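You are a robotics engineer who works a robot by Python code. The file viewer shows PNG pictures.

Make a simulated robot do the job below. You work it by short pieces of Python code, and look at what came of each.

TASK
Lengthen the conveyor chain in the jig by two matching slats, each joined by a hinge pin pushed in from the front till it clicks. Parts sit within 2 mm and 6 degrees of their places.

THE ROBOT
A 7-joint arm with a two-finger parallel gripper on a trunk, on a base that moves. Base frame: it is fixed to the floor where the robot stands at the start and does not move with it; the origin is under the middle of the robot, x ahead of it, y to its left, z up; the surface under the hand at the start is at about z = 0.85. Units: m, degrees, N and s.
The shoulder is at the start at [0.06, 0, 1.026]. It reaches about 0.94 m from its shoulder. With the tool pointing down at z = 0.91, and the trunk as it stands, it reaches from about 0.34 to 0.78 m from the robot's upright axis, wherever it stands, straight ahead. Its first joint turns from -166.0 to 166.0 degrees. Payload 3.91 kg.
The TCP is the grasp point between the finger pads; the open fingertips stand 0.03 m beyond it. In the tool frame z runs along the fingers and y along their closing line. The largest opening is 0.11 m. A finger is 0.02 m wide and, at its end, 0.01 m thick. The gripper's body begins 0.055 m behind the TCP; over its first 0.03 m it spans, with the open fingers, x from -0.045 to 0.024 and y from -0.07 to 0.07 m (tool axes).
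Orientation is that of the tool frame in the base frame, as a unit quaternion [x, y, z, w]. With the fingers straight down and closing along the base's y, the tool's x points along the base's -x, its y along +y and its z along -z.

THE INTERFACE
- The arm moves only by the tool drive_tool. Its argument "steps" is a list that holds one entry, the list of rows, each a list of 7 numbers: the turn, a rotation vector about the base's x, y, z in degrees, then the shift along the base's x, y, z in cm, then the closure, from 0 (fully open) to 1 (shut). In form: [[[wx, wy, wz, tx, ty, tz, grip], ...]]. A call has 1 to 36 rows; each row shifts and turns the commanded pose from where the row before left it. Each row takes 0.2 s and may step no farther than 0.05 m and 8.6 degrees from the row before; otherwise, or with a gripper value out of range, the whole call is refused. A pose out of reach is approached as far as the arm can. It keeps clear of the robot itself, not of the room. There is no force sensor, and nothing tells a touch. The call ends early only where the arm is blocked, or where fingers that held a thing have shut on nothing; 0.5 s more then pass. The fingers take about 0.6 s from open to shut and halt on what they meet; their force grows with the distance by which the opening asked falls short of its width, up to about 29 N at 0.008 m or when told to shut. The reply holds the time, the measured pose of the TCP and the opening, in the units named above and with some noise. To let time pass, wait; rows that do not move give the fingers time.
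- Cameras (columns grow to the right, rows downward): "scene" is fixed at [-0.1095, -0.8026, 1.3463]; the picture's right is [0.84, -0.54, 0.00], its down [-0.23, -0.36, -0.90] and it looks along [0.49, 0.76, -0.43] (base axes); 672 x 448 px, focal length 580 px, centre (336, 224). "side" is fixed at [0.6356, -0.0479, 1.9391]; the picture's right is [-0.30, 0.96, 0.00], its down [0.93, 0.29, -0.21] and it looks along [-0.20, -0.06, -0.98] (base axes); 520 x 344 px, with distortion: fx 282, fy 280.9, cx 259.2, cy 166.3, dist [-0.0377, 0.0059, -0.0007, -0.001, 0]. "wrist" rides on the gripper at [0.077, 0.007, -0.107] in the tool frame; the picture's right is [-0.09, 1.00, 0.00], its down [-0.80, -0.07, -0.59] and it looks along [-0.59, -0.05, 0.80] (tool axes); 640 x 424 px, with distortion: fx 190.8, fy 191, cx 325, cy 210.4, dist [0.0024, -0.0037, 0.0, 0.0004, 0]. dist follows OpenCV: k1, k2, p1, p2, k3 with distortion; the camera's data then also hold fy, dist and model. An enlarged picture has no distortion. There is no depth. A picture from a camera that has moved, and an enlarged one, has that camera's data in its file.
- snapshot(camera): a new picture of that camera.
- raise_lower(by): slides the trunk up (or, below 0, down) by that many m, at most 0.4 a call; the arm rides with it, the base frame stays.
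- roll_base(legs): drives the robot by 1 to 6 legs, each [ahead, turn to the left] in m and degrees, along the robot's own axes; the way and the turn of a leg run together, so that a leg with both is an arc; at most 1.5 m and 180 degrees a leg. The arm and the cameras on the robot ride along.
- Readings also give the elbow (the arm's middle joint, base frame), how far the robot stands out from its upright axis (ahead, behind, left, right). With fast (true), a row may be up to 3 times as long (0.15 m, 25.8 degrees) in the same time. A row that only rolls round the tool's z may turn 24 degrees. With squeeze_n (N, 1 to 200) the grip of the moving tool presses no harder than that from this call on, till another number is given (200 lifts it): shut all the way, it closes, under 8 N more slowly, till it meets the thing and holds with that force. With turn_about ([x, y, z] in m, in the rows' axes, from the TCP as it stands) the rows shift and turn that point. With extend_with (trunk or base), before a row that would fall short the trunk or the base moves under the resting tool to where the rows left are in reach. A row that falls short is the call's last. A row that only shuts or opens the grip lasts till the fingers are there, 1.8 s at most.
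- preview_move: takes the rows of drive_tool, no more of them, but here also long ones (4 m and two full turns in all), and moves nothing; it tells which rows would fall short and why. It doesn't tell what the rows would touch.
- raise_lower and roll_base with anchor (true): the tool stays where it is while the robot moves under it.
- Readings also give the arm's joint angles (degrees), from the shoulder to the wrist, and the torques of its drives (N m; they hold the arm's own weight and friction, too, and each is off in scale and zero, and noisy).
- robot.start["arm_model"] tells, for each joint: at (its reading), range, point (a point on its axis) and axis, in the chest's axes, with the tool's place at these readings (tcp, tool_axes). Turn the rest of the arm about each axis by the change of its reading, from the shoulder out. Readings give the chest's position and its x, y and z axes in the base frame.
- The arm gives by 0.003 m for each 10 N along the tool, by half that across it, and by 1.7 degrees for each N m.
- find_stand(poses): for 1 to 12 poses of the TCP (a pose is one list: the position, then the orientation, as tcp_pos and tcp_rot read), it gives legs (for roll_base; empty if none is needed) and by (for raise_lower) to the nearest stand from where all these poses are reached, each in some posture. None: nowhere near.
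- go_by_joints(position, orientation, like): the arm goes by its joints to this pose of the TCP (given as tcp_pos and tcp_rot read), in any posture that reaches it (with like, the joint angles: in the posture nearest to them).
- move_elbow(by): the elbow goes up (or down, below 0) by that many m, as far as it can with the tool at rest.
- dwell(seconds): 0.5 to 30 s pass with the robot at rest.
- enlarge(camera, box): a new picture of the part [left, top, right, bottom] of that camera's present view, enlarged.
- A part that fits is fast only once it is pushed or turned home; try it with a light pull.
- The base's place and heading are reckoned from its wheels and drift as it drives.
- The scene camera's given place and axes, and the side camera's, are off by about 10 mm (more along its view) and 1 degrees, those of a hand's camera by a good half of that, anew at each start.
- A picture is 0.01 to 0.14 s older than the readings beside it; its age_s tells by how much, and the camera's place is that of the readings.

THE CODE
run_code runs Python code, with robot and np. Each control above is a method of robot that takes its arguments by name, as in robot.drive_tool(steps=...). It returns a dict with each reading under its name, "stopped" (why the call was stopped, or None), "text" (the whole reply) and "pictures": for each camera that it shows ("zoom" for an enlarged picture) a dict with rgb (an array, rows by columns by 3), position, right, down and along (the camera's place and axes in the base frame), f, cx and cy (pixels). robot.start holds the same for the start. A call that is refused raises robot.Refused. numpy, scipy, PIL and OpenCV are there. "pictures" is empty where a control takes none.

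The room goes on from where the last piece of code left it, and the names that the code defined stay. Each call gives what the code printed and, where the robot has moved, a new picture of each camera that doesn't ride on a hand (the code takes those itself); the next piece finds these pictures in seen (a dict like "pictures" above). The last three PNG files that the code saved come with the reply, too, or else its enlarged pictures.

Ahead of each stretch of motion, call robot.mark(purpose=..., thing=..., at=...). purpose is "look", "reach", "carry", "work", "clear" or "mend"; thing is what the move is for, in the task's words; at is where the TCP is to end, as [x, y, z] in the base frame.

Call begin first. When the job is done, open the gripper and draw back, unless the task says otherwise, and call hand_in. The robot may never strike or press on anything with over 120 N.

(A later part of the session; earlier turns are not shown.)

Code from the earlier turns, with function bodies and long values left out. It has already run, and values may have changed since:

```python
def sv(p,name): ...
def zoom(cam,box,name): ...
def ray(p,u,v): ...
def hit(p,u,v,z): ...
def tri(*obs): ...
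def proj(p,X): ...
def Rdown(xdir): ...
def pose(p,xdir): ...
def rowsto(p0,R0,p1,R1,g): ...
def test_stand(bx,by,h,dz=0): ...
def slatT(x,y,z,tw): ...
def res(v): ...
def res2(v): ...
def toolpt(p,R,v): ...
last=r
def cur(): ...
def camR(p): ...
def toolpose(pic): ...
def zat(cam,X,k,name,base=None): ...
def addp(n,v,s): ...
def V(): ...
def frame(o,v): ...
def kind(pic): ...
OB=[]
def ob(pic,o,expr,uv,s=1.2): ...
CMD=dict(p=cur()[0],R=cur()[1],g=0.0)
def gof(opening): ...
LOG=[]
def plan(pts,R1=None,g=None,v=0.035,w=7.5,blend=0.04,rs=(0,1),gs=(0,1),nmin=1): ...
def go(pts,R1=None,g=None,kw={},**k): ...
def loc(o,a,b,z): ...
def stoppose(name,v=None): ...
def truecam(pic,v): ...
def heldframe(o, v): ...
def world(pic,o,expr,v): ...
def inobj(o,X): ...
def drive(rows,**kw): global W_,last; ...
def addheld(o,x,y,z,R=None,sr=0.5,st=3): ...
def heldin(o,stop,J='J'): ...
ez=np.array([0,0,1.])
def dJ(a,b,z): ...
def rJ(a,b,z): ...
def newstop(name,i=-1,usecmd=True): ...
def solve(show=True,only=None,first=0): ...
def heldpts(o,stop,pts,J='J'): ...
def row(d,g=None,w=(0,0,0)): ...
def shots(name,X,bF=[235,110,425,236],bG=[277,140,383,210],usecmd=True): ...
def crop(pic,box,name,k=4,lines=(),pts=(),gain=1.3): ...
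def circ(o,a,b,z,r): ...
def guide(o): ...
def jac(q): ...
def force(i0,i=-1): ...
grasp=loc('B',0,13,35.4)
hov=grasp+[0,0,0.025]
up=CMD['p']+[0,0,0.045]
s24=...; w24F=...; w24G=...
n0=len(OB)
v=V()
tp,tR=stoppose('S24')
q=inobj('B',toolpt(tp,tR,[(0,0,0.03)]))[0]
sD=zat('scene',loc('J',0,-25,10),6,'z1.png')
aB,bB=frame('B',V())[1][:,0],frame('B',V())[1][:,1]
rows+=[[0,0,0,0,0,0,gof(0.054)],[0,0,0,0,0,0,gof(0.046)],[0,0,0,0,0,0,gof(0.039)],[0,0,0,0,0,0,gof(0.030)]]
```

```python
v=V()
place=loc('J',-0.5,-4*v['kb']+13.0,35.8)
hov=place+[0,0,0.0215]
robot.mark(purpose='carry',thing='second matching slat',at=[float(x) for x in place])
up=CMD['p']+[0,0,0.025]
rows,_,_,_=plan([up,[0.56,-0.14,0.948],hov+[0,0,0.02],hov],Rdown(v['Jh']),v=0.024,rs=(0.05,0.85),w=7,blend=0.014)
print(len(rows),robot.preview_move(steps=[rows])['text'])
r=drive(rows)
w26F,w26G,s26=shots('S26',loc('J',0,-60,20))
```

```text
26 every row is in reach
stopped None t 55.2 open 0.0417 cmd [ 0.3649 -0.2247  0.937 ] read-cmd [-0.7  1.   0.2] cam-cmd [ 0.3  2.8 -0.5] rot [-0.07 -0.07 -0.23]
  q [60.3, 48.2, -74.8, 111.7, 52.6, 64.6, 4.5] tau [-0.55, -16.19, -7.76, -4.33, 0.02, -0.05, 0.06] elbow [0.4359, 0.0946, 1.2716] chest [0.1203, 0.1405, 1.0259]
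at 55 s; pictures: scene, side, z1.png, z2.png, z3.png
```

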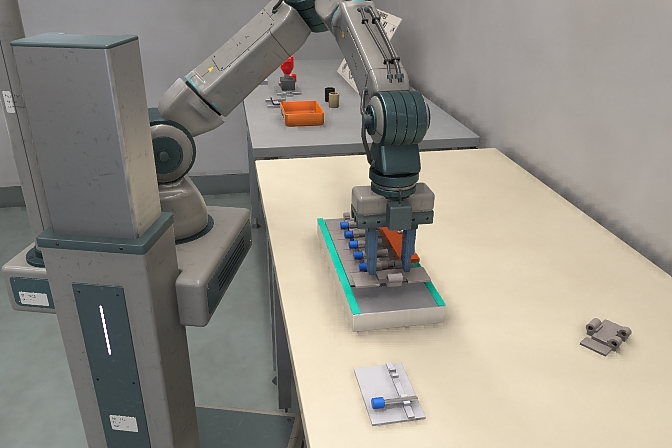

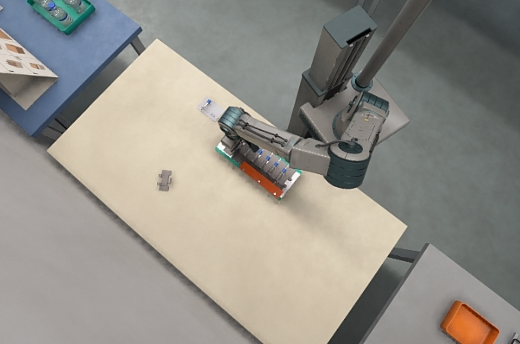

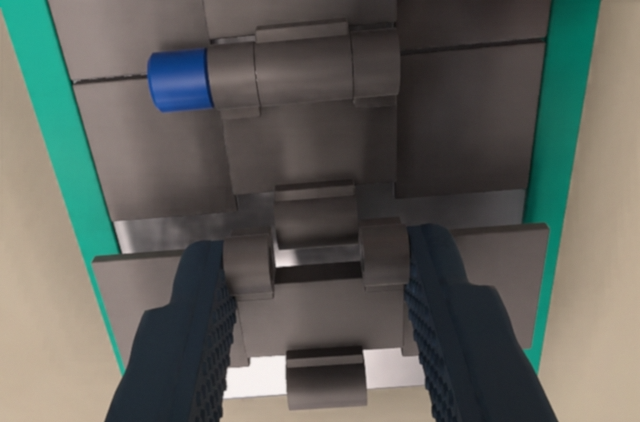

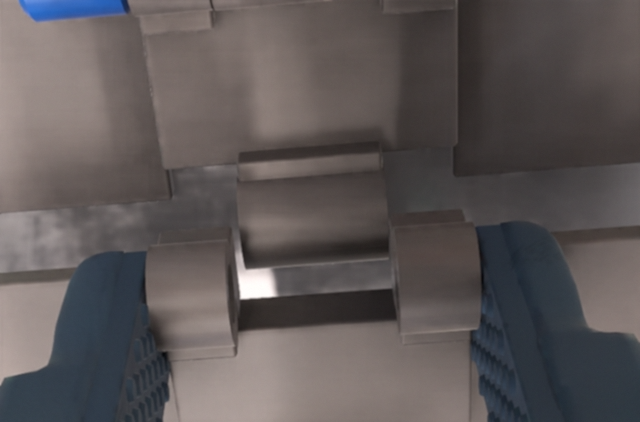

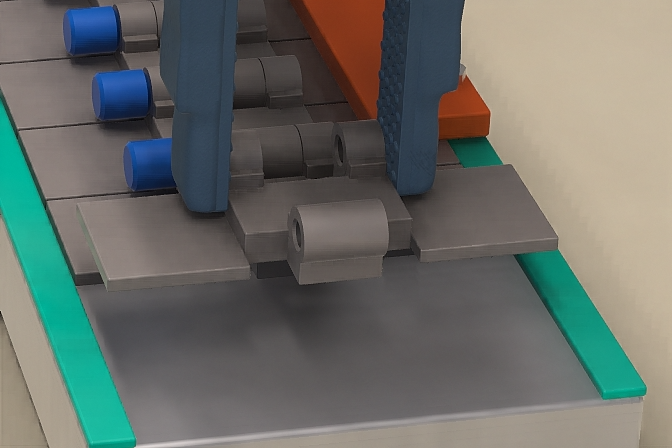

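```python
n0=len(OB)
v=V(); q=loc('J',0,-38.1,0)*1000
addp('Ex',q[0],5);addp('Ey',q[1],5);addp('Eh',v['Jh'],3);addp('Ez',v['Jz'],0.01)
addheld('Q',-13.2,0.16,36,st=0.7)
for e,uv in [('(-W,L,t)',(92,263)),('(W,L,t)',(549,228)),('(-c,-L,t)',(249,365)),('(c,-L,t)',(403,356)),('(W,-L,t)',(532,347))]: ob(w26F,'Q',e,uv,1)
for e,uv in [('(-W,L,t)',(77,202)),('(W,L,t)',(511,165)),('(-W,-L,t)',(106,278)),('(W,-L,t)',(558,238)),('(-c,-L,t)',(249,266)),('(c,-L,t)',(422,249)),('(-s,-kb,za)',(297,232)),('(s2,kb,za)',(339,149))]: ob(s26,'Q',e,uv,1.3)
for e,uv in [('(-W,-L,t)',(112,222)),('(W,-L,t)',(527,188)),('(-c,-L,t)',(236,209)),('(c,-L,t)',(396,198)),('(-W,L,t)',(72,85)),('(W,L,t)',(546,42))]: ob(w26F,'E',e,uv,1)
for e,uv in [('(-c,-L,t)',(169,198)),('(c,-L,t)',(455,176)),('(-c,-bl,h)',(164,170)),('(c,-bl,h)',(457,145)),('(-s,-lb,lz)',(238,164)),('(s,-lb,lz)',(381,152))]: ob(w26G,'E',e,uv,1.3)
for e,uv in [('(-s2,lb,lz)',(236,355)),('(s2,lb,lz)',(402,344))]: ob(w26G,'Q',e,uv,1.3)
for e,uv in [('(-W,-L,t)',(112,310)),('(W,-L,t)',(541,270)),('(-c,-L,t)',(246,297)),('(c,-L,t)',(410,282)),('(-s,-kb,za)',(291,265)),('(-W,L,t)',(83,237)),('(W,L,t)',(494,202))]: ob(sD,'E',e,uv,1.3)
solve(only=['S26','E','Q'],first=n0)
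print('slat1 in J',inobj('J',loc('E',0,0,0)),V()['Eh']-V()['Jh'])
print('held in slat1',heldin('Q','S26','E'), (stoppose('S26')[0]-CMD['p'])@frame('J',V())[1]*1000)
```

```text
S26tx=0.69(0.18)  S26rx=-0.06(0.12)  S26ty=0.10(0.21)  S26ry=-0.02(0.11)  S26tz=-0.03(0.22)  S26rz=-0.06(0.11)  Ex=375.08(0.17)  Ey=-201.15(0.20)  Eh=67.68(0.14)  Ez=879.74(0.01)  Qx=-13.29(0.16)  Qrx=0.09(0.16)  Qy=0.14(0.09)  Qry=-0.11(0.28)  Qz=35.78(0.21)  Qrz=-0.03(0.14)
rms 0.8123286308619174
  big 337 wr E (-c,-L,t) [169. 198.] [3.225  0.4493]
slat1 in J [[ -0.0141 -37.7277   0.0002]] 0.015849703223054235
held in slat1 (array([ -0.3617, -37.475 ,  21.381 ]), array([-0.1522,  0.0564, -0.1568])) [ 0.0138  1.4834 -0.1491]
at 55 s; pictures: none, as the robot has not moved
```

```python
ifree=len(LOG)-1
r=drive([row(dJ(0,-0.2,-1.5),w=(0,0,0.1)),row(dJ(0,-0.1,-1.5)),row(dJ(0,0,-1.5))])
print(force(ifree))
w27F,w27G,s27=shots('S27',loc('J',0,-60,20))
```

```text
stopped None t 56.0 open 0.0417 cmd [ 0.3648 -0.225   0.9325] read-cmd [-1.9  0.2  1.8] cam-cmd [-0.5  0.8  0.5] rot [-0.03 -0.26 -0.36]
  q [60.7, 48.3, -74.3, 111.9, 53.0, 64.3, 4.2] tau [0.09, -14.06, -5.82, -4.26, 0.1, -0.21, 0.08] elbow [0.435, 0.0963, 1.2732] chest [0.12, 0.1409, 1.026]
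[ 0.5 -0.8 -5.3]
at 56 s; pictures: scene, side, z1.png, z2.png, z3.png
```

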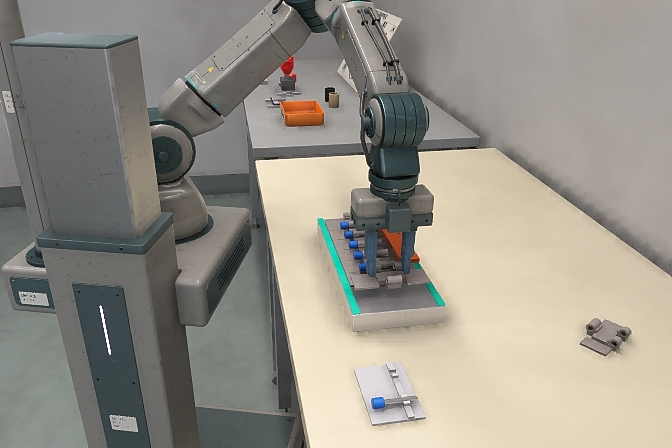

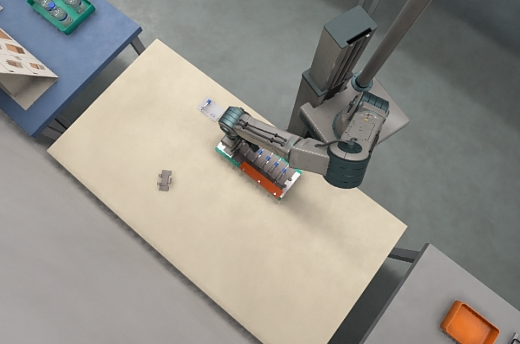

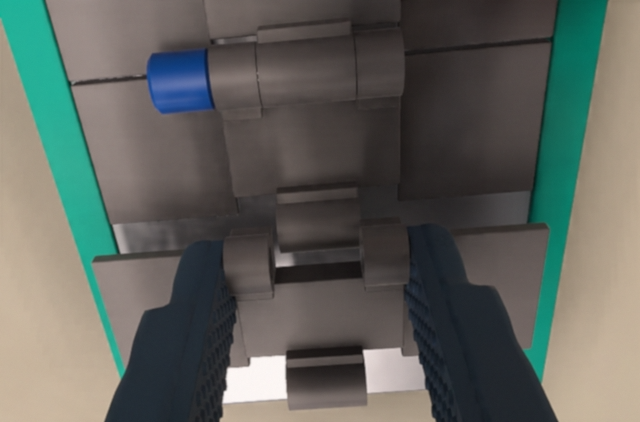

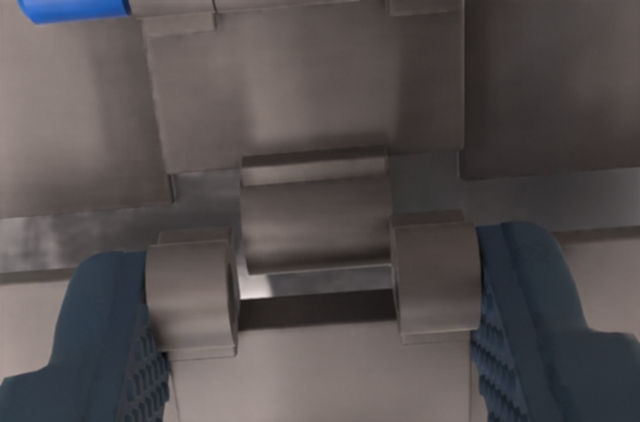

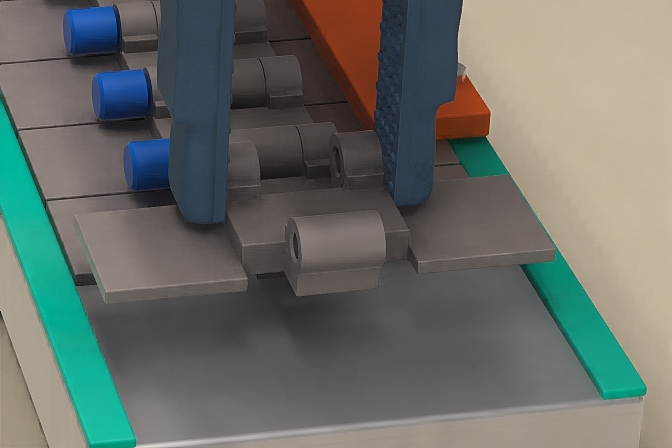

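```python
n0=len(OB)
for e,uv in [('(-W,-L,t)',(110,224)),('(W,-L,t)',(533,190)),('(-W,L,t)',(70,86)),('(W,L,t)',(552,42))]: ob(w27F,'E',e,uv,1)
for e,uv in [('(-c,-L,t)',(172,203)),('(c,-L,t)',(461,180)),('(-c,-bl,h)',(167,174)),('(c,-bl,h)',(463,149)),('(-s,-lb,lz)',(242,168)),('(s,-lb,lz)',(386,156))]: ob(w27G,'E',e,uv,1.3)
for e,uv in [('(-W,L,t)',(75,212)),('(W,L,t)',(508,176)),('(-W,-L,t)',(104,290)),('(W,-L,t)',(555,249))]: ob(s27,'Q',e,uv,1.3)
solve(only=['S27'],first=n0,show=False)
print('held in slat1',heldin('Q','S27','E'), (stoppose('S27')[0]-CMD['p'])@frame('J',V())[1]*1000)
r=drive([row(dJ(0.6,0,0.3),w=(0,0,0.1)),row(dJ(0.5,0,-0.3))])
print(force(ifree))
w28F,w28G,s28=shots('S28',loc('J',0,-60,20))
```

```text
rms 0.7348517657137578
held in slat1 (array([ -0.9667, -38.0176,  18.5188]), array([-0.0526,  0.0001, -0.1767])) [-0.6216  1.1785  1.5117]
stopped None t 56.8 open 0.0417 cmd [ 0.3658 -0.2254  0.9325] read-cmd [-1.2  0.3  0.8] cam-cmd [-0.3  1.  -0.8] rot [-0.06 -0.05 -0.49]
  q [60.8, 48.5, -74.2, 111.6, 53.0, 64.3, 4.4] tau [-0.63, -16.22, -7.97, -4.29, 0.03, -0.09, 0.0] elbow [0.438, 0.0924, 1.2717] chest [0.1202, 0.1406, 1.0258]
[ 0.1 -0.2  0.2]
at 57 s; pictures: scene, side, z1.png, z2.png, z3.png
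```

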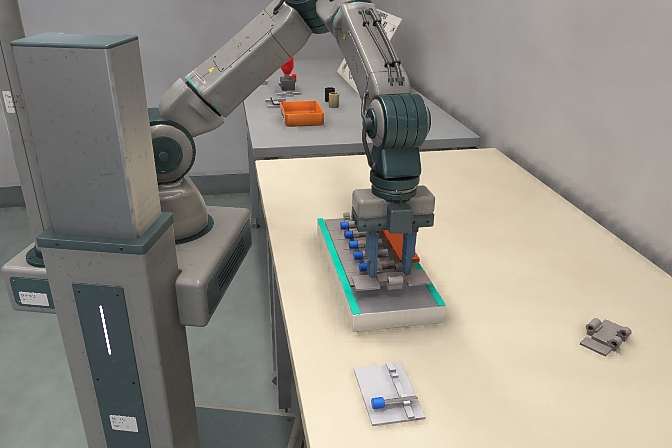

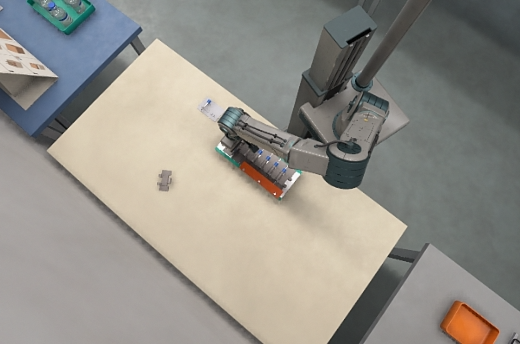

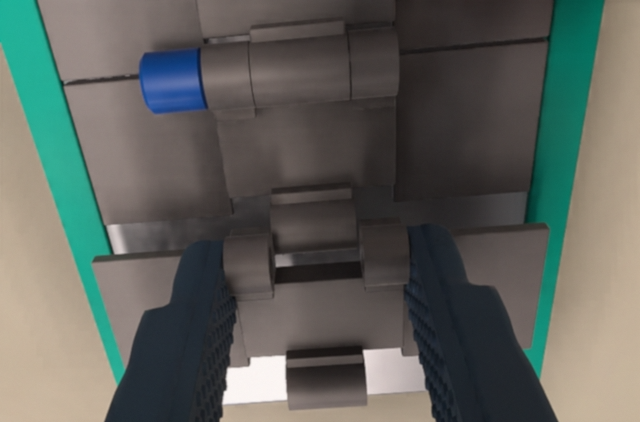

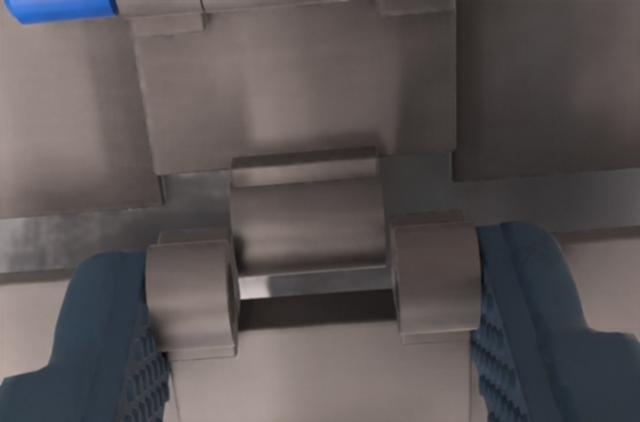

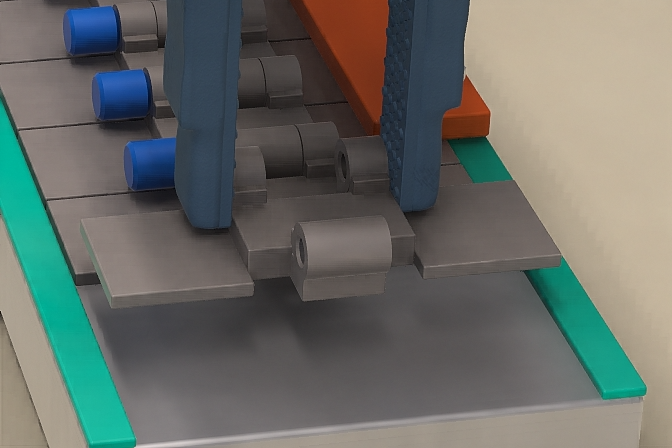

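```python
r=drive([row(dJ(-0.2,-0.1,-2),w=(0,0,0.1)),row(dJ(-0.2,0,-3.5)),row(dJ(0,0,-3.5)),row(dJ(0,0,-3)),row(dJ(0,0,-2.5)),row(dJ(0,0,-1.8))])
print(force(ifree))
w29F,w29G,s29=shots('S29',loc('J',0,-60,20))
```

```text
stopped None t 58.2 open 0.0417 cmd [ 0.3654 -0.2253  0.9162] read-cmd [-1.4 -0.2 -0. ] cam-cmd [-0.9  0.2 -1.9] rot [-0.04  0.04 -0.01]
  q [61.8, 49.4, -72.1, 112.4, 54.5, 62.4, 3.0] tau [-0.16, -16.47, -7.84, -4.63, 0.05, 0.07, 0.03] elbow [0.4396, 0.0862, 1.2647] chest [0.1202, 0.1406, 1.0259]
[0.  0.4 1.2]
at 58 s; pictures: scene, side, z1.png, z2.png, z3.png
```

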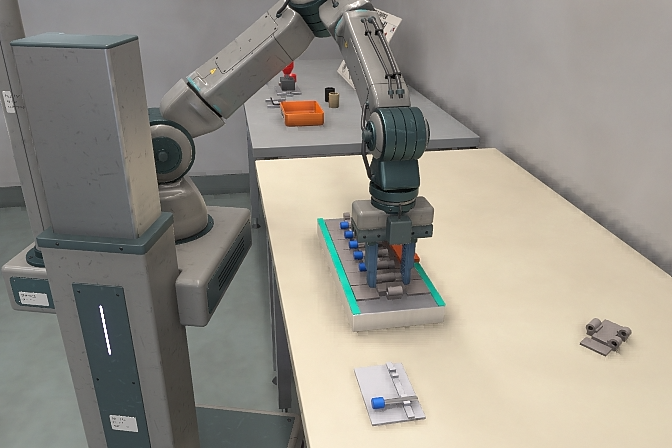

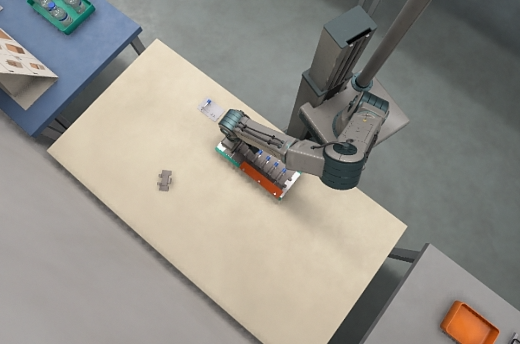

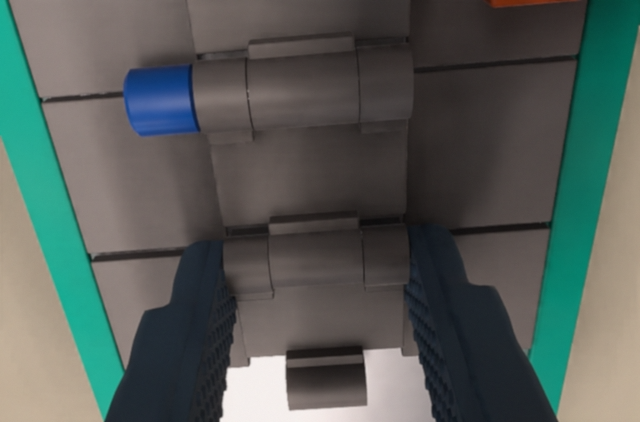

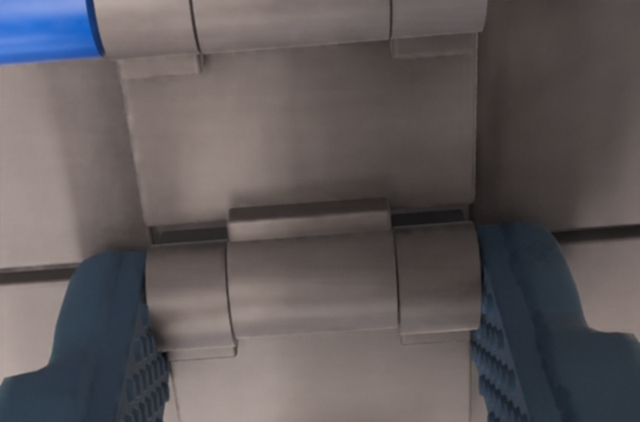

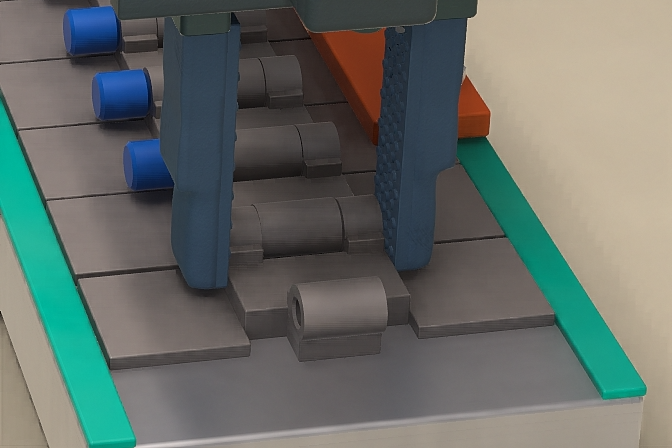

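```python
robot.mark(purpose='clear',thing='second matching slat',at=[float(x) for x in CMD['p']])
r=drive([row(dJ(0,0.15,-0.3),gof(0.038)),row(dJ(0,0,0),gof(0.043)),row(dJ(0,0,0),gof(0.052))])
w30F,w30G,s30=shots('S30',loc('J',0,-60,20))
```

```text
stopped None t 59.2 open 0.0518 cmd [ 0.3654 -0.2252  0.9159] read-cmd [-1.  -0.7  0.1] cam-cmd [-0.6 -0.3 -1.7] rot [-0.01  0.02 -0.04]
  q [61.9, 49.5, -72.1, 112.3, 54.5, 62.4, 3.0] tau [-0.42, -16.43, -7.46, -4.33, -0.07, 0.02, 0.01] elbow [0.4396, 0.0862, 1.2647] chest [0.1202, 0.1405, 1.0259]
at 59 s; pictures: scene, side, z1.png, z2.png, z3.png
```

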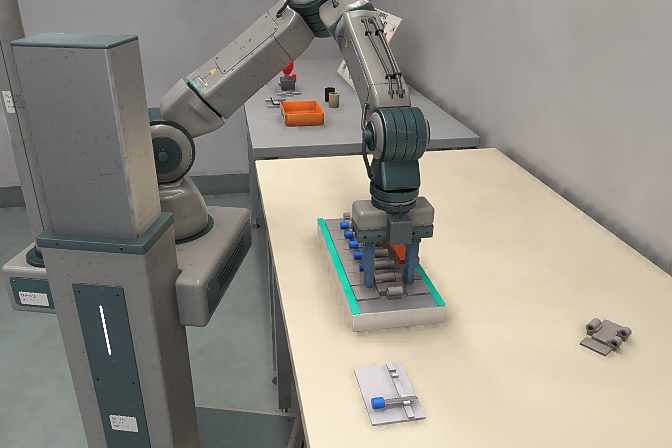

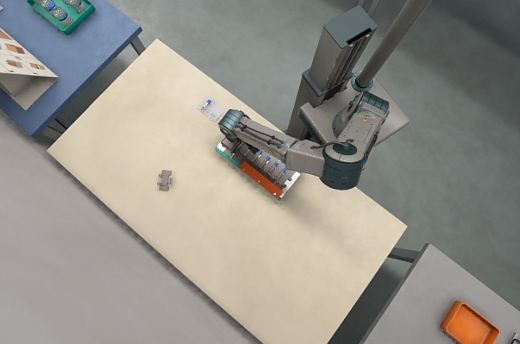

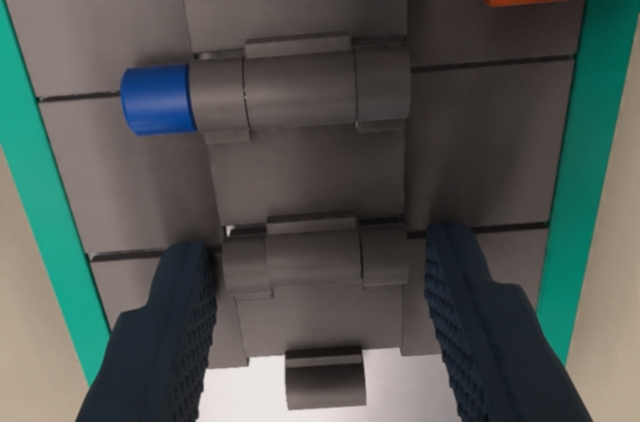

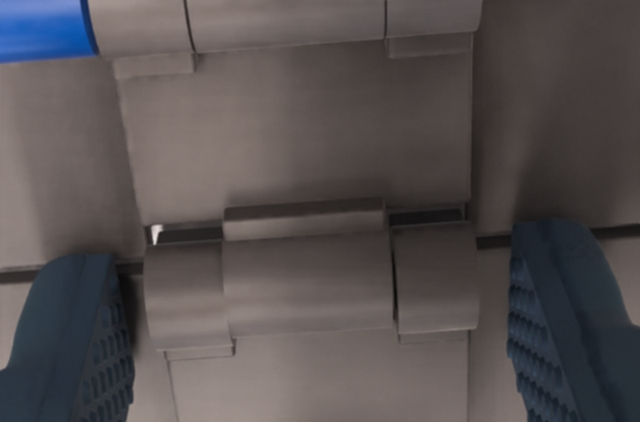

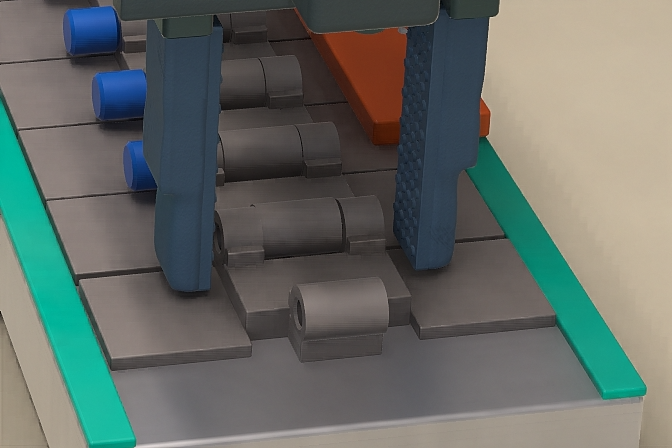

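```python
n0=len(OB)
v=V(); q=loc('J',0,-76.2,0)*1000
addp('Gx',q[0],5);addp('Gy',q[1],5);addp('Gh',v['Jh'],3);addp('Gz',v['Jz'],0.01)
for e,uv in [('(-W,L,t)',(90,263)),('(W,L,t)',(548,228)),('(-c,-L,t)',(248,365)),('(c,-L,t)',(401,356))]: ob(w30F,'G',e,uv,1)
for e,uv in [('(-W,-L,t)',(109,359)),('(W,-L,t)',(556,315)),('(-c,-L,t)',(251,346)),('(c,-L,t)',(421,327)),('(-s,-kb,za)',(299,312))]: ob(s30,'G',e,uv,1.3)
for e,uv in [('(-W,-L,t)',(85,254)),('(W,-L,t)',(548,221)),('(-W,L,t)',(38,101)),('(W,L,t)',(574,58))]: ob(w30F,'E',e,uv,1)
for e,uv in [('(-s,-lb,lz)',(224,221)),('(s,-lb,lz)',(384,210))]: ob(w30G,'E',e,uv,1.3)
for e,uv in [('(-s2,lb,lz)',(233,355)),('(s2,lb,lz)',(399,343))]: ob(w30G,'G',e,uv,1.3)
solve(only=['S30','G'],first=n0,show=False)
print('slat 2 in slat 1',inobj('E',loc('G',0,0,0)),'in J',inobj('J',loc('G',0,0,0)),V()['Gh']-V()['Jh'])
v=V()
grasp=loc('H',v['pa2']+0.8,v['pb2'],36.6)
robot.mark(purpose='reach',thing='second hinge pin',at=[float(x) for x in grasp])
up=CMD['p']+[0,0,0.042]
rows,_,_,_=plan([up,[grasp[0],grasp[1],0.945],grasp],Rdown(v['Hh']+90),gof(0.028),v=0.026,rs=(0.09,0.85),gs=(0.2,0.7),w=8.5,blend=0.022)
print(len(rows),robot.preview_move(steps=[rows])['text'])
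r=drive(rows)
w31F,w31G,s31=shots('S31',loc('H',0,-10,20),bF=[235,130,425,256],bG=[277,160,383,230])
```

```text
rms 0.7573630425518261
  big 375 wr E (-W,-L,t) [ 85. 254.] [ 0.3931 -2.2148]
slat 2 in slat 1 [[  0.3325 -39.1309  -0.0013]] in J [[  0.3293 -76.8585  -0.0011]] 0.3611396935845619
16 every row is in reach
stopped None t 62.8 open 0.0273 cmd [ 0.2097 -0.3988  0.8865] read-cmd [-1.2 -1.7  0.6] cam-cmd [-1.  -0.9 -0.3] rot [ 0.25 -0.11 -0.01]
  q [106.3, 52.7, -47.1, 84.5, 41.6, 61.4, -90.5] tau [-0.4, -22.4, -5.96, -5.62, 0.04, -0.05, 0.02] elbow [0.3119, -0.093, 1.2362] chest [0.12, 0.1405, 1.0262]
at 63 s; pictures: scene, side, z1.png, z2.png, z3.png
```

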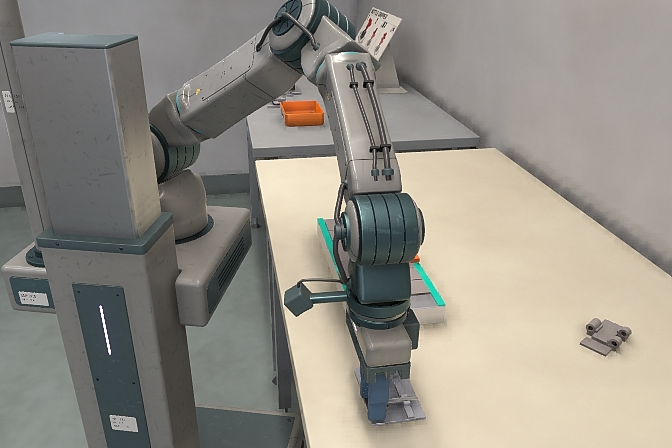

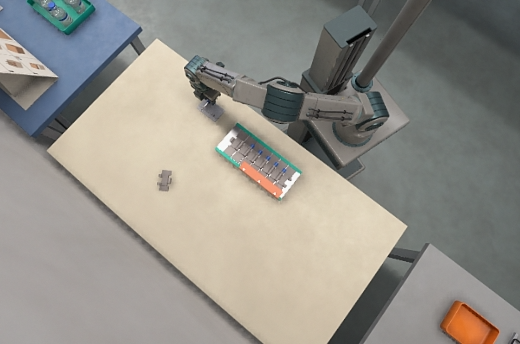

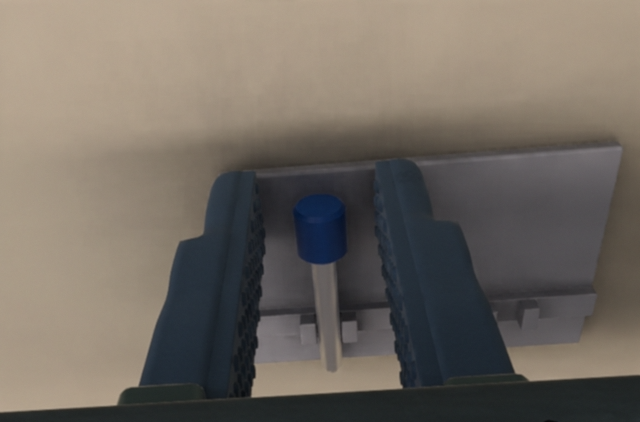

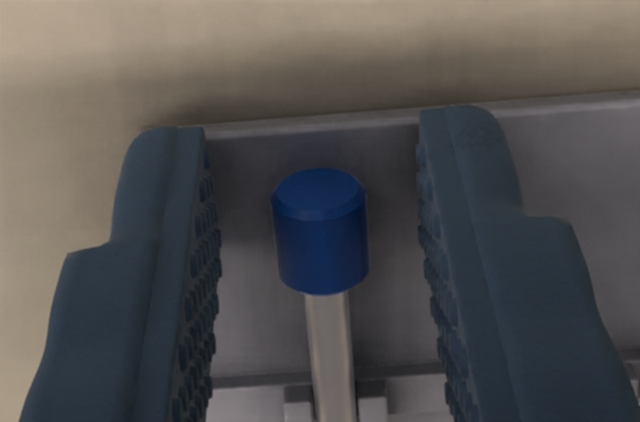

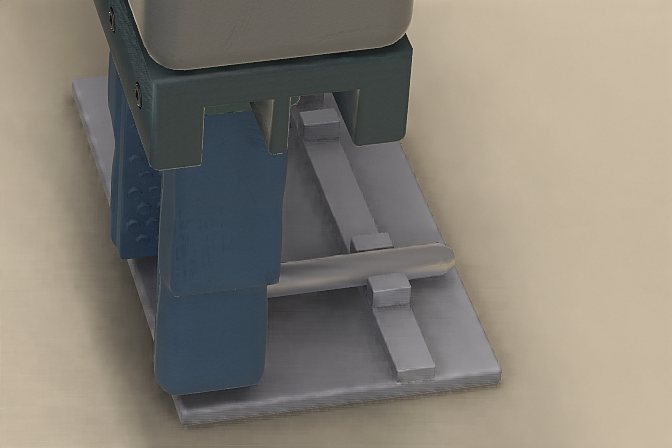

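```python
r=drive([row([0,0,0],gof(0.019)),row([0,0,0],gof(0.012)),row([0,0,0],gof(0.003))])
if 0.0105<last['opening']<0.0135:
    pre=loc('J',-80.5,-57.9,36.9)
    robot.mark(purpose='carry',thing='second hinge pin',at=[float(x) for x in pre])
    up=CMD['p'].copy(); up[2]=0.93
    r=go([up,pre+dJ(-5,-8,7),pre],Rdown(V()['Jh']+90.1),v=0.022,blend=0.025)
    w32F,w32G,s32=shots('S32',loc('J',-40,-57,15),bF=[235,140,425,266],bG=[277,185,383,255])
    crop(s32,[180,160,420,270],'z1.png',4,guide('G'))
    crop(w32G,[250,0,420,400],'z2.png',3,guide('G'))
```

```text
stopped None t 63.9 open 0.0117 cmd [ 0.2097 -0.3988  0.8865] read-cmd [-1.1 -2.   0.2] cam-cmd [-0.9 -1.3 -0.7] rot [ 0.26 -0.11 -0.01]
  q [106.3, 52.8, -47.0, 84.4, 41.7, 61.4, -90.5] tau [-0.51, -22.27, -6.38, -5.5, -0.01, 0.0, 0.01] elbow [0.3106, -0.0971, 1.2342] chest [0.1202, 0.1405, 1.0262]
stopped None t 67.2 open 0.0117 cmd [ 0.293  -0.1892  0.9166] read-cmd [ 0.2 -1.   0.5] cam-cmd [ 0.  -0.8 -2.5] rot [ 0.26 -0.02 -0.28]
  q [73.0, 28.9, -56.8, 123.9, 35.0, 45.0, -80.6] tau [0.11, -12.85, -3.96, -5.45, 0.02, 0.07, -0.04] elbow [0.3339, 0.0753, 1.3442] chest [0.1203, 0.1405, 1.0255]
at 67 s; pictures: scene, side, z3.png, z1.png, z2.png
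```

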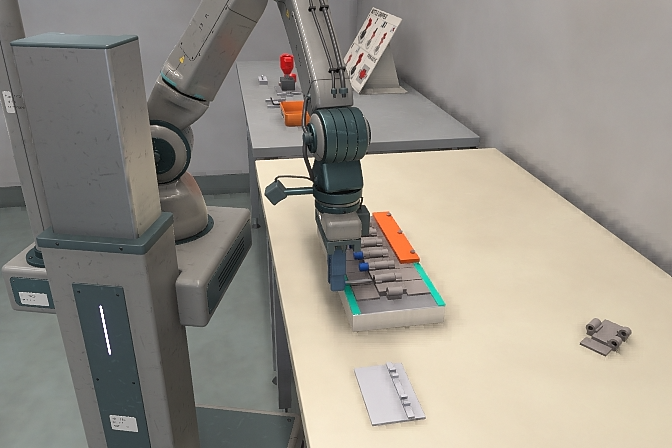

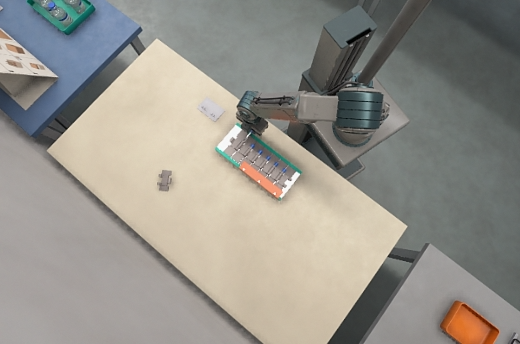

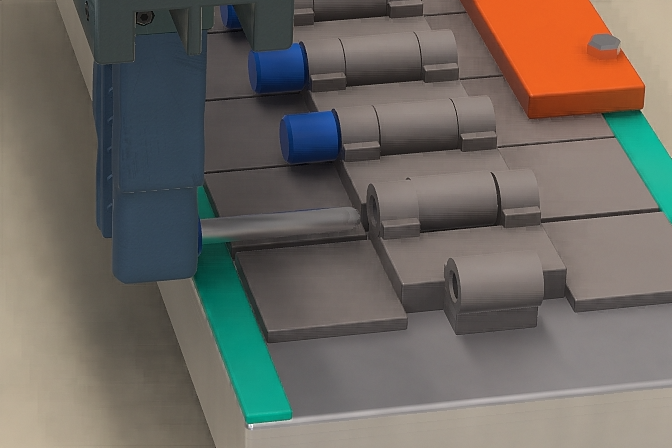

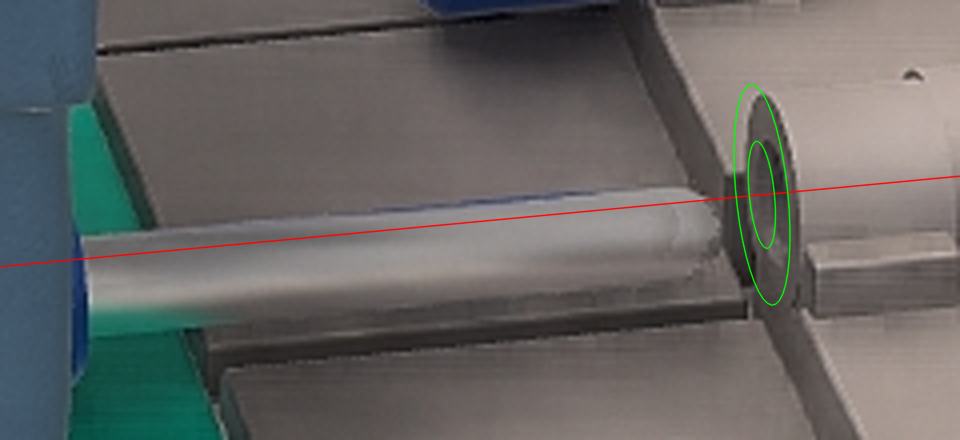

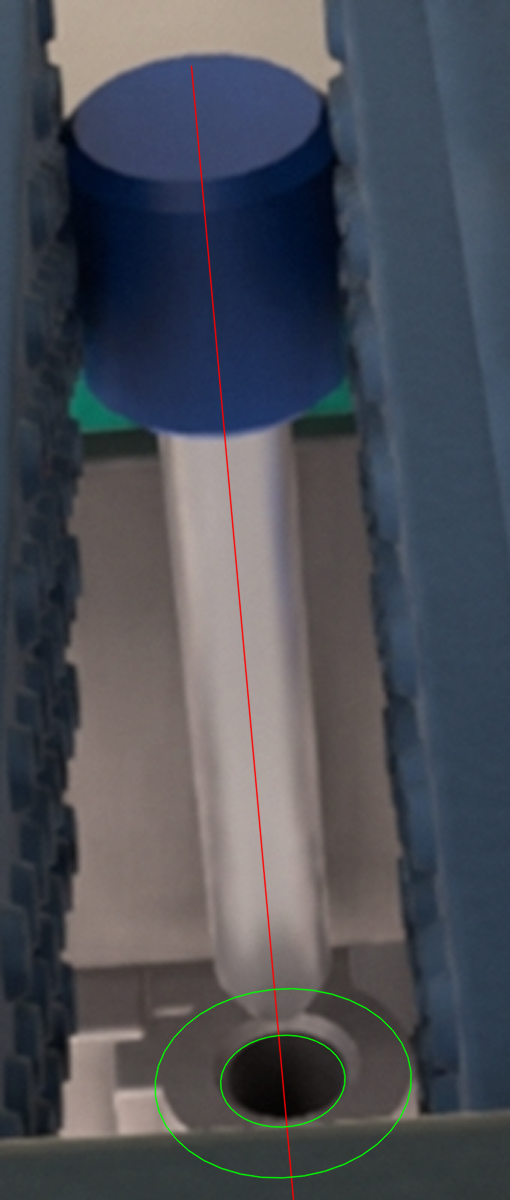

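```python
robot.mark(purpose='work',thing='second hinge pin',at=[float(x) for x in CMD['p']+dJ(47,0.6,1.2)])
r=drive([row(dJ(1.0,0.3,0.7)),row(dJ(1.5,0.3,0.5))])
w33F,w33G,s33=shots('S33',loc('J',-40,-57,15),bF=[235,140,425,266],bG=[277,185,383,255])
crop(s33,[180,160,420,270],'z1.png',4,guide('G'))
crop(w33G,[250,0,420,400],'z2.png',3,guide('G'))
```

```text
stopped None t 67.9 open 0.0117 cmd [ 0.2955 -0.1896  0.9178] read-cmd [-0.3 -1.3 -0.2] cam-cmd [-0.9  0.4 -2.6] rot [ 0.3  -0.03 -0.28]
  q [72.7, 29.0, -56.8, 123.7, 34.9, 45.2, -80.2] tau [-0.68, -13.19, -4.54, -5.27, -0.05, 0.06, 0.03] elbow [0.3362, 0.0758, 1.3468] chest [0.1202, 0.1405, 1.0255]
at 68 s; pictures: scene, side, z3.png, z1.png, z2.png
```

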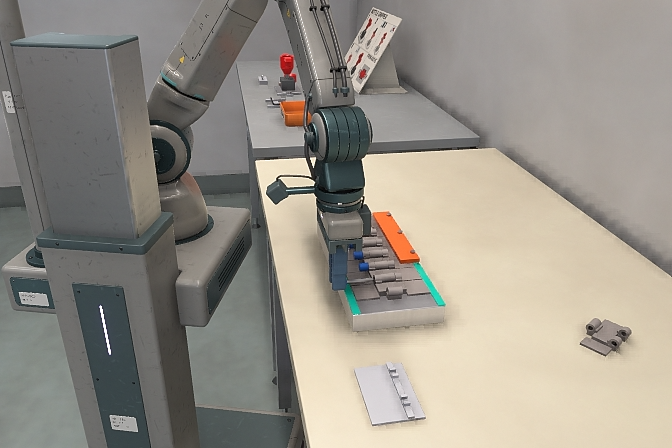

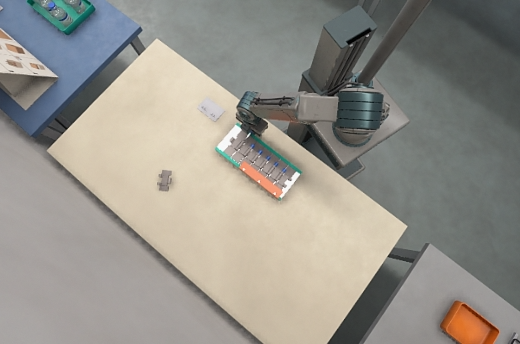

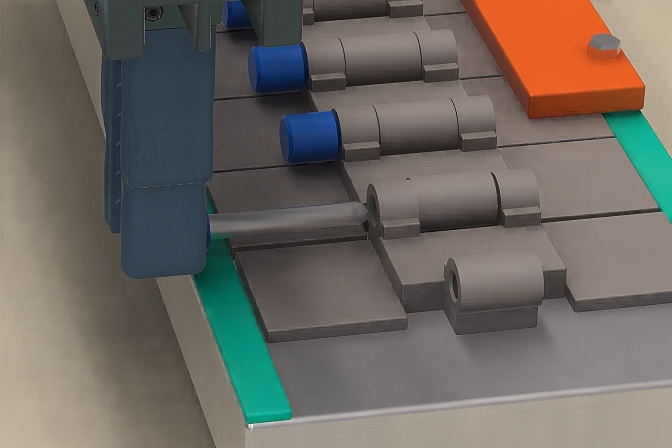

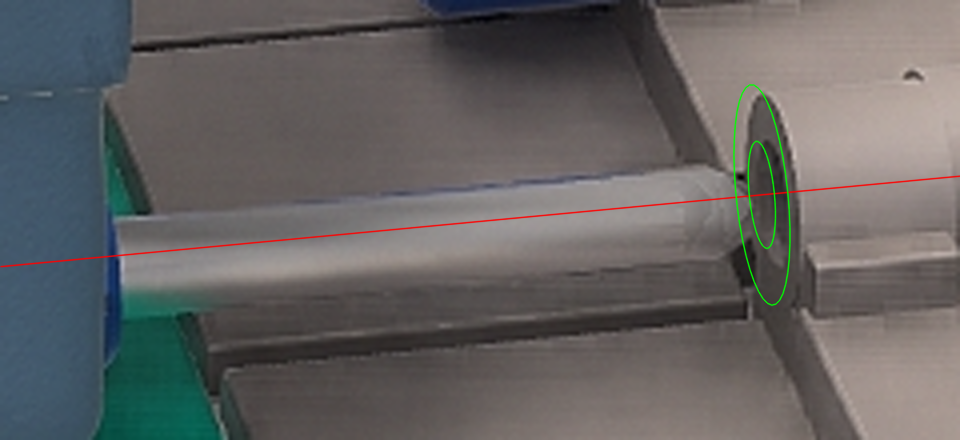

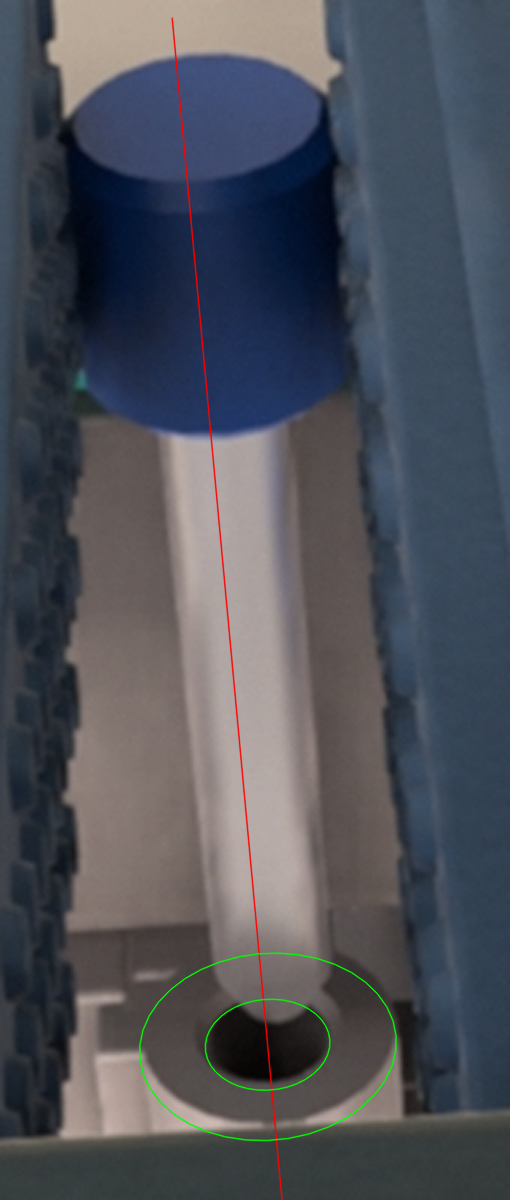

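```python
ifree=len(LOG)-1
r=drive([row(dJ(1.5,0,0.3))]+[row(dJ(d,0,0)) for d in (2.5,3,3,3,3,3)])
F=force(ifree); print(F)
if np.abs(F).max()<5:
    r=drive([row(dJ(d,0,0)) for d in (2,3,3.5,3.5,3.5,3,3,2.5,2,2,1.5,1.5,1)])
    print(force(ifree))
w34F,w34G,s34=shots('S34',loc('J',-40,-57,15),bF=[255,130,445,256],bG=[305,160,411,230],usecmd=False)
```

```text
stopped None t 69.6 open 0.0117 cmd [ 0.3131 -0.1968  0.9181] read-cmd [-0.8  1.3  1.2] cam-cmd [ 0.8  0.4 -1.6] rot [ 0.3   0.04 -0.24]
  q [71.9, 30.3, -56.0, 121.3, 35.1, 46.5, -77.9] tau [-1.39, -13.67, -4.06, -6.02, 0.23, 0.0, 0.03] elbow [0.3414, 0.0757, 1.3419] chest [0.12, 0.1406, 1.0255]
[1.8 0.1 0.6]
stopped None t 72.5 open 0.0117 cmd [ 0.3427 -0.209   0.9181] read-cmd [-6.4  2.   0.9] cam-cmd [-5.7  1.3 -0.6] rot [ 0.67  0.51 -0.32]
  q [71.5, 32.9, -54.7, 117.1, 35.3, 49.1, -74.6] tau [-4.92, -15.69, -1.66, -10.56, 2.04, -0.95, 0.09] elbow [0.3578, 0.0722, 1.3334] chest [0.1199, 0.1415, 1.0251]
[13.  -0.9  1. ]
at 73 s; pictures: scene, side, z1.png, z2.png, z3.png
```

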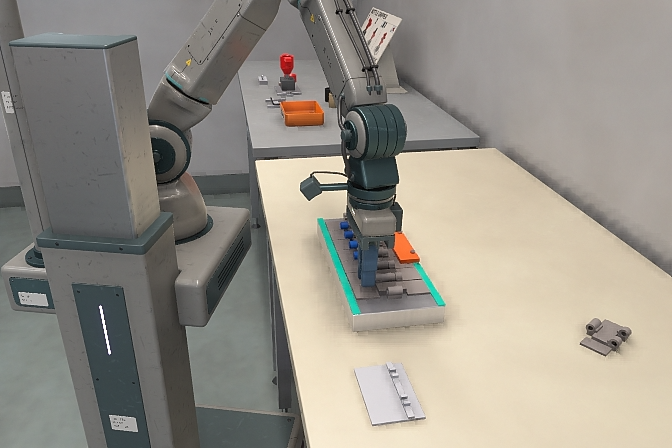

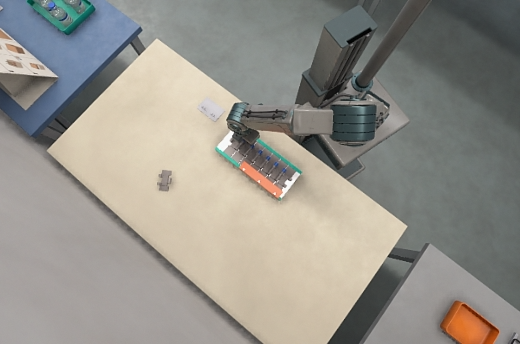

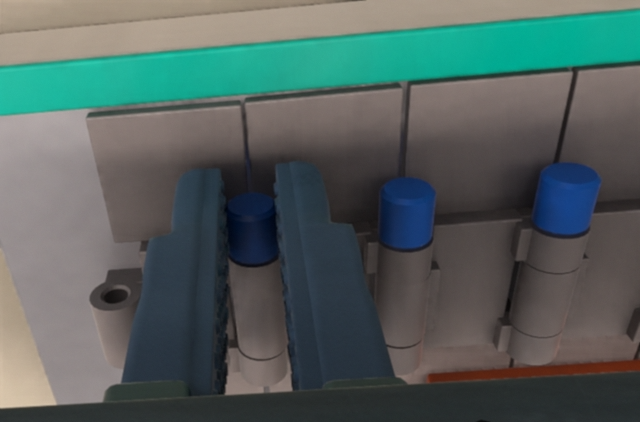

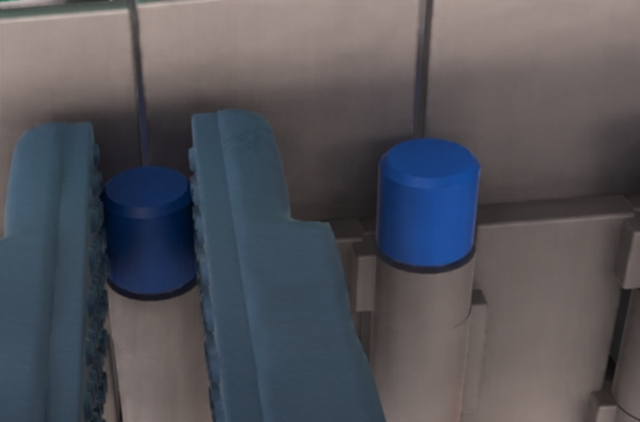

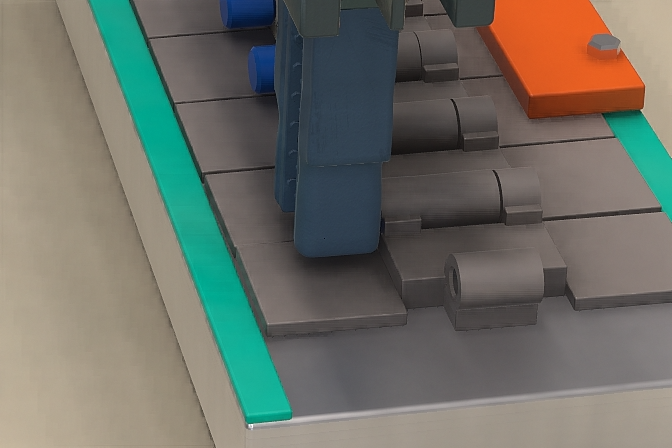

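```python
r=drive([row(dJ(-d,0,-0.15)) for d in (2.5,3,2.5,2,1)])
print(force(ifree))
w35F,w35G,s35=shots('S35',loc('J',-40,-57,15),bF=[255,130,445,256],bG=[305,160,411,230],usecmd=False)
```

```text
stopped None t 73.8 open 0.0117 cmd [ 0.3325 -0.2048  0.9174] read-cmd [ 1.5 -0.4  1. ] cam-cmd [ 2.7 -0.9  0.1] rot [ 0.16 -0.43  0.02]
  q [72.2, 31.7, -54.3, 118.4, 36.0, 47.7, -76.2] tau [2.37, -13.79, -6.5, -3.69, -0.95, -0.05, 0.0] elbow [0.3503, 0.0719, 1.3375] chest [0.1218, 0.1403, 1.0244]
[-5.3 -1.9  0.2]
at 74 s; pictures: scene, side, z1.png, z2.png, z3.png
```

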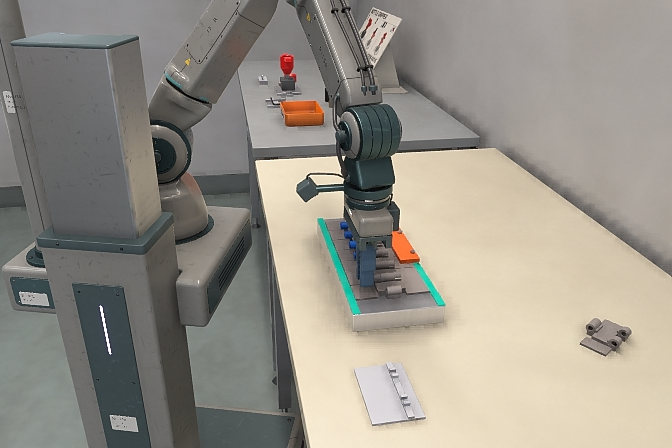

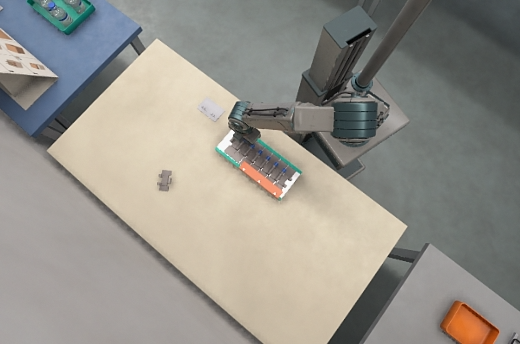

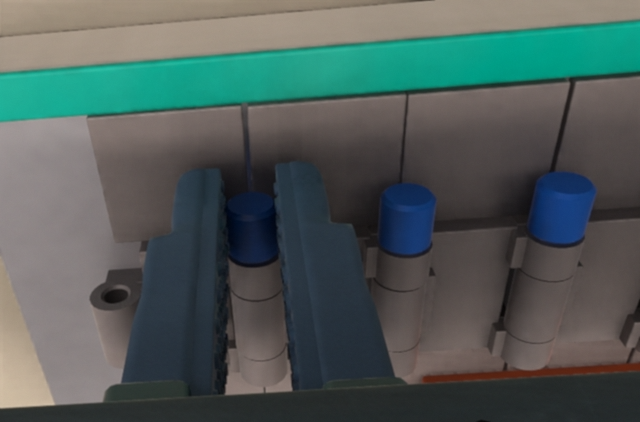

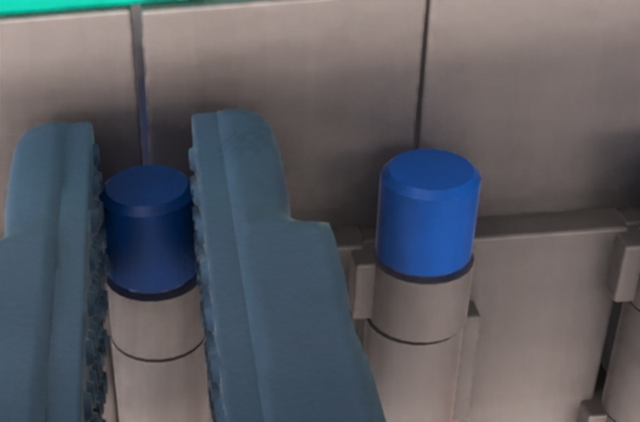

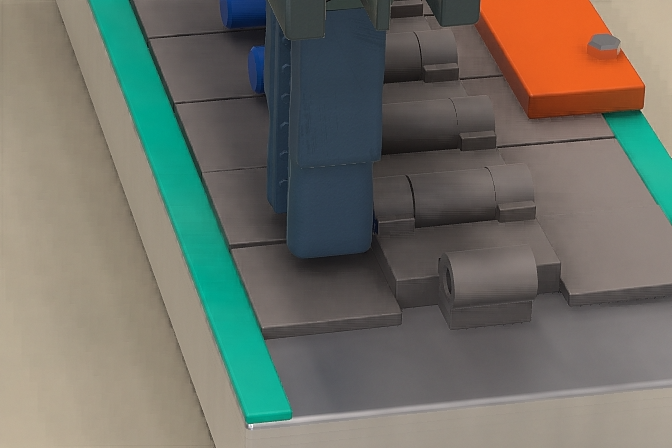

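```python
end=CMD['p']+dJ(-40,-30,130)
robot.mark(purpose='clear',thing='second hinge pin',at=[float(x) for x in end])
r=drive([row(dJ(2.0,0.1,-0.2)),row(dJ(1.6,0,-0.1),gof(0.012)),row(dJ(0,0,0),gof(0.023))])
if last['opening']>0.02:
    r=go([CMD['p']+dJ(0,0,55),end],g=0.0,v=0.028,gs=(0.3,1),blend=0.025)
    newstop('S36')
    wE=zat('wrist',loc('J',0,-35,8),3.2,'z1.png'); wE['stop']='S36'
    sE=zat('scene',loc('J',0,-35,8),5.2,'z2.png')
    tE=zat('side',loc('J',0,0,8),5,'z3.png')
```

```text
stopped None t 74.8 open 0.0231 cmd [ 0.3359 -0.2061  0.9171] read-cmd [ 0.4 -1.7  1.3] cam-cmd [ 0.3 -0.9  0.2] rot [-0.01  0.07  0.04]
  q [71.7, 32.1, -54.4, 118.0, 35.6, 47.8, -75.6] tau [-0.56, -14.72, -4.61, -5.24, 0.0, 0.01, 0.02] elbow [0.3512, 0.0727, 1.3366] chest [0.1213, 0.1402, 1.0244]
stopped None t 76.9 open 0.1102 cmd [ 0.2841 -0.2174  1.0474] read-cmd [-0.7  0.5  2.2] cam-cmd [-0.7  0.1 -0. ] rot [-0.07 -0.04 -0.01]
  q [66.0, 19.4, -67.7, 110.4, 20.1, 63.2, -70.1] tau [-0.54, -9.42, -3.21, -6.79, -0.01, -0.05, 0.04] elbow [0.2863, 0.1142, 1.3814] chest [0.1213, 0.1403, 1.0245]
at 77 s; pictures: scene, side, z1.png, z2.png, z3.png
```

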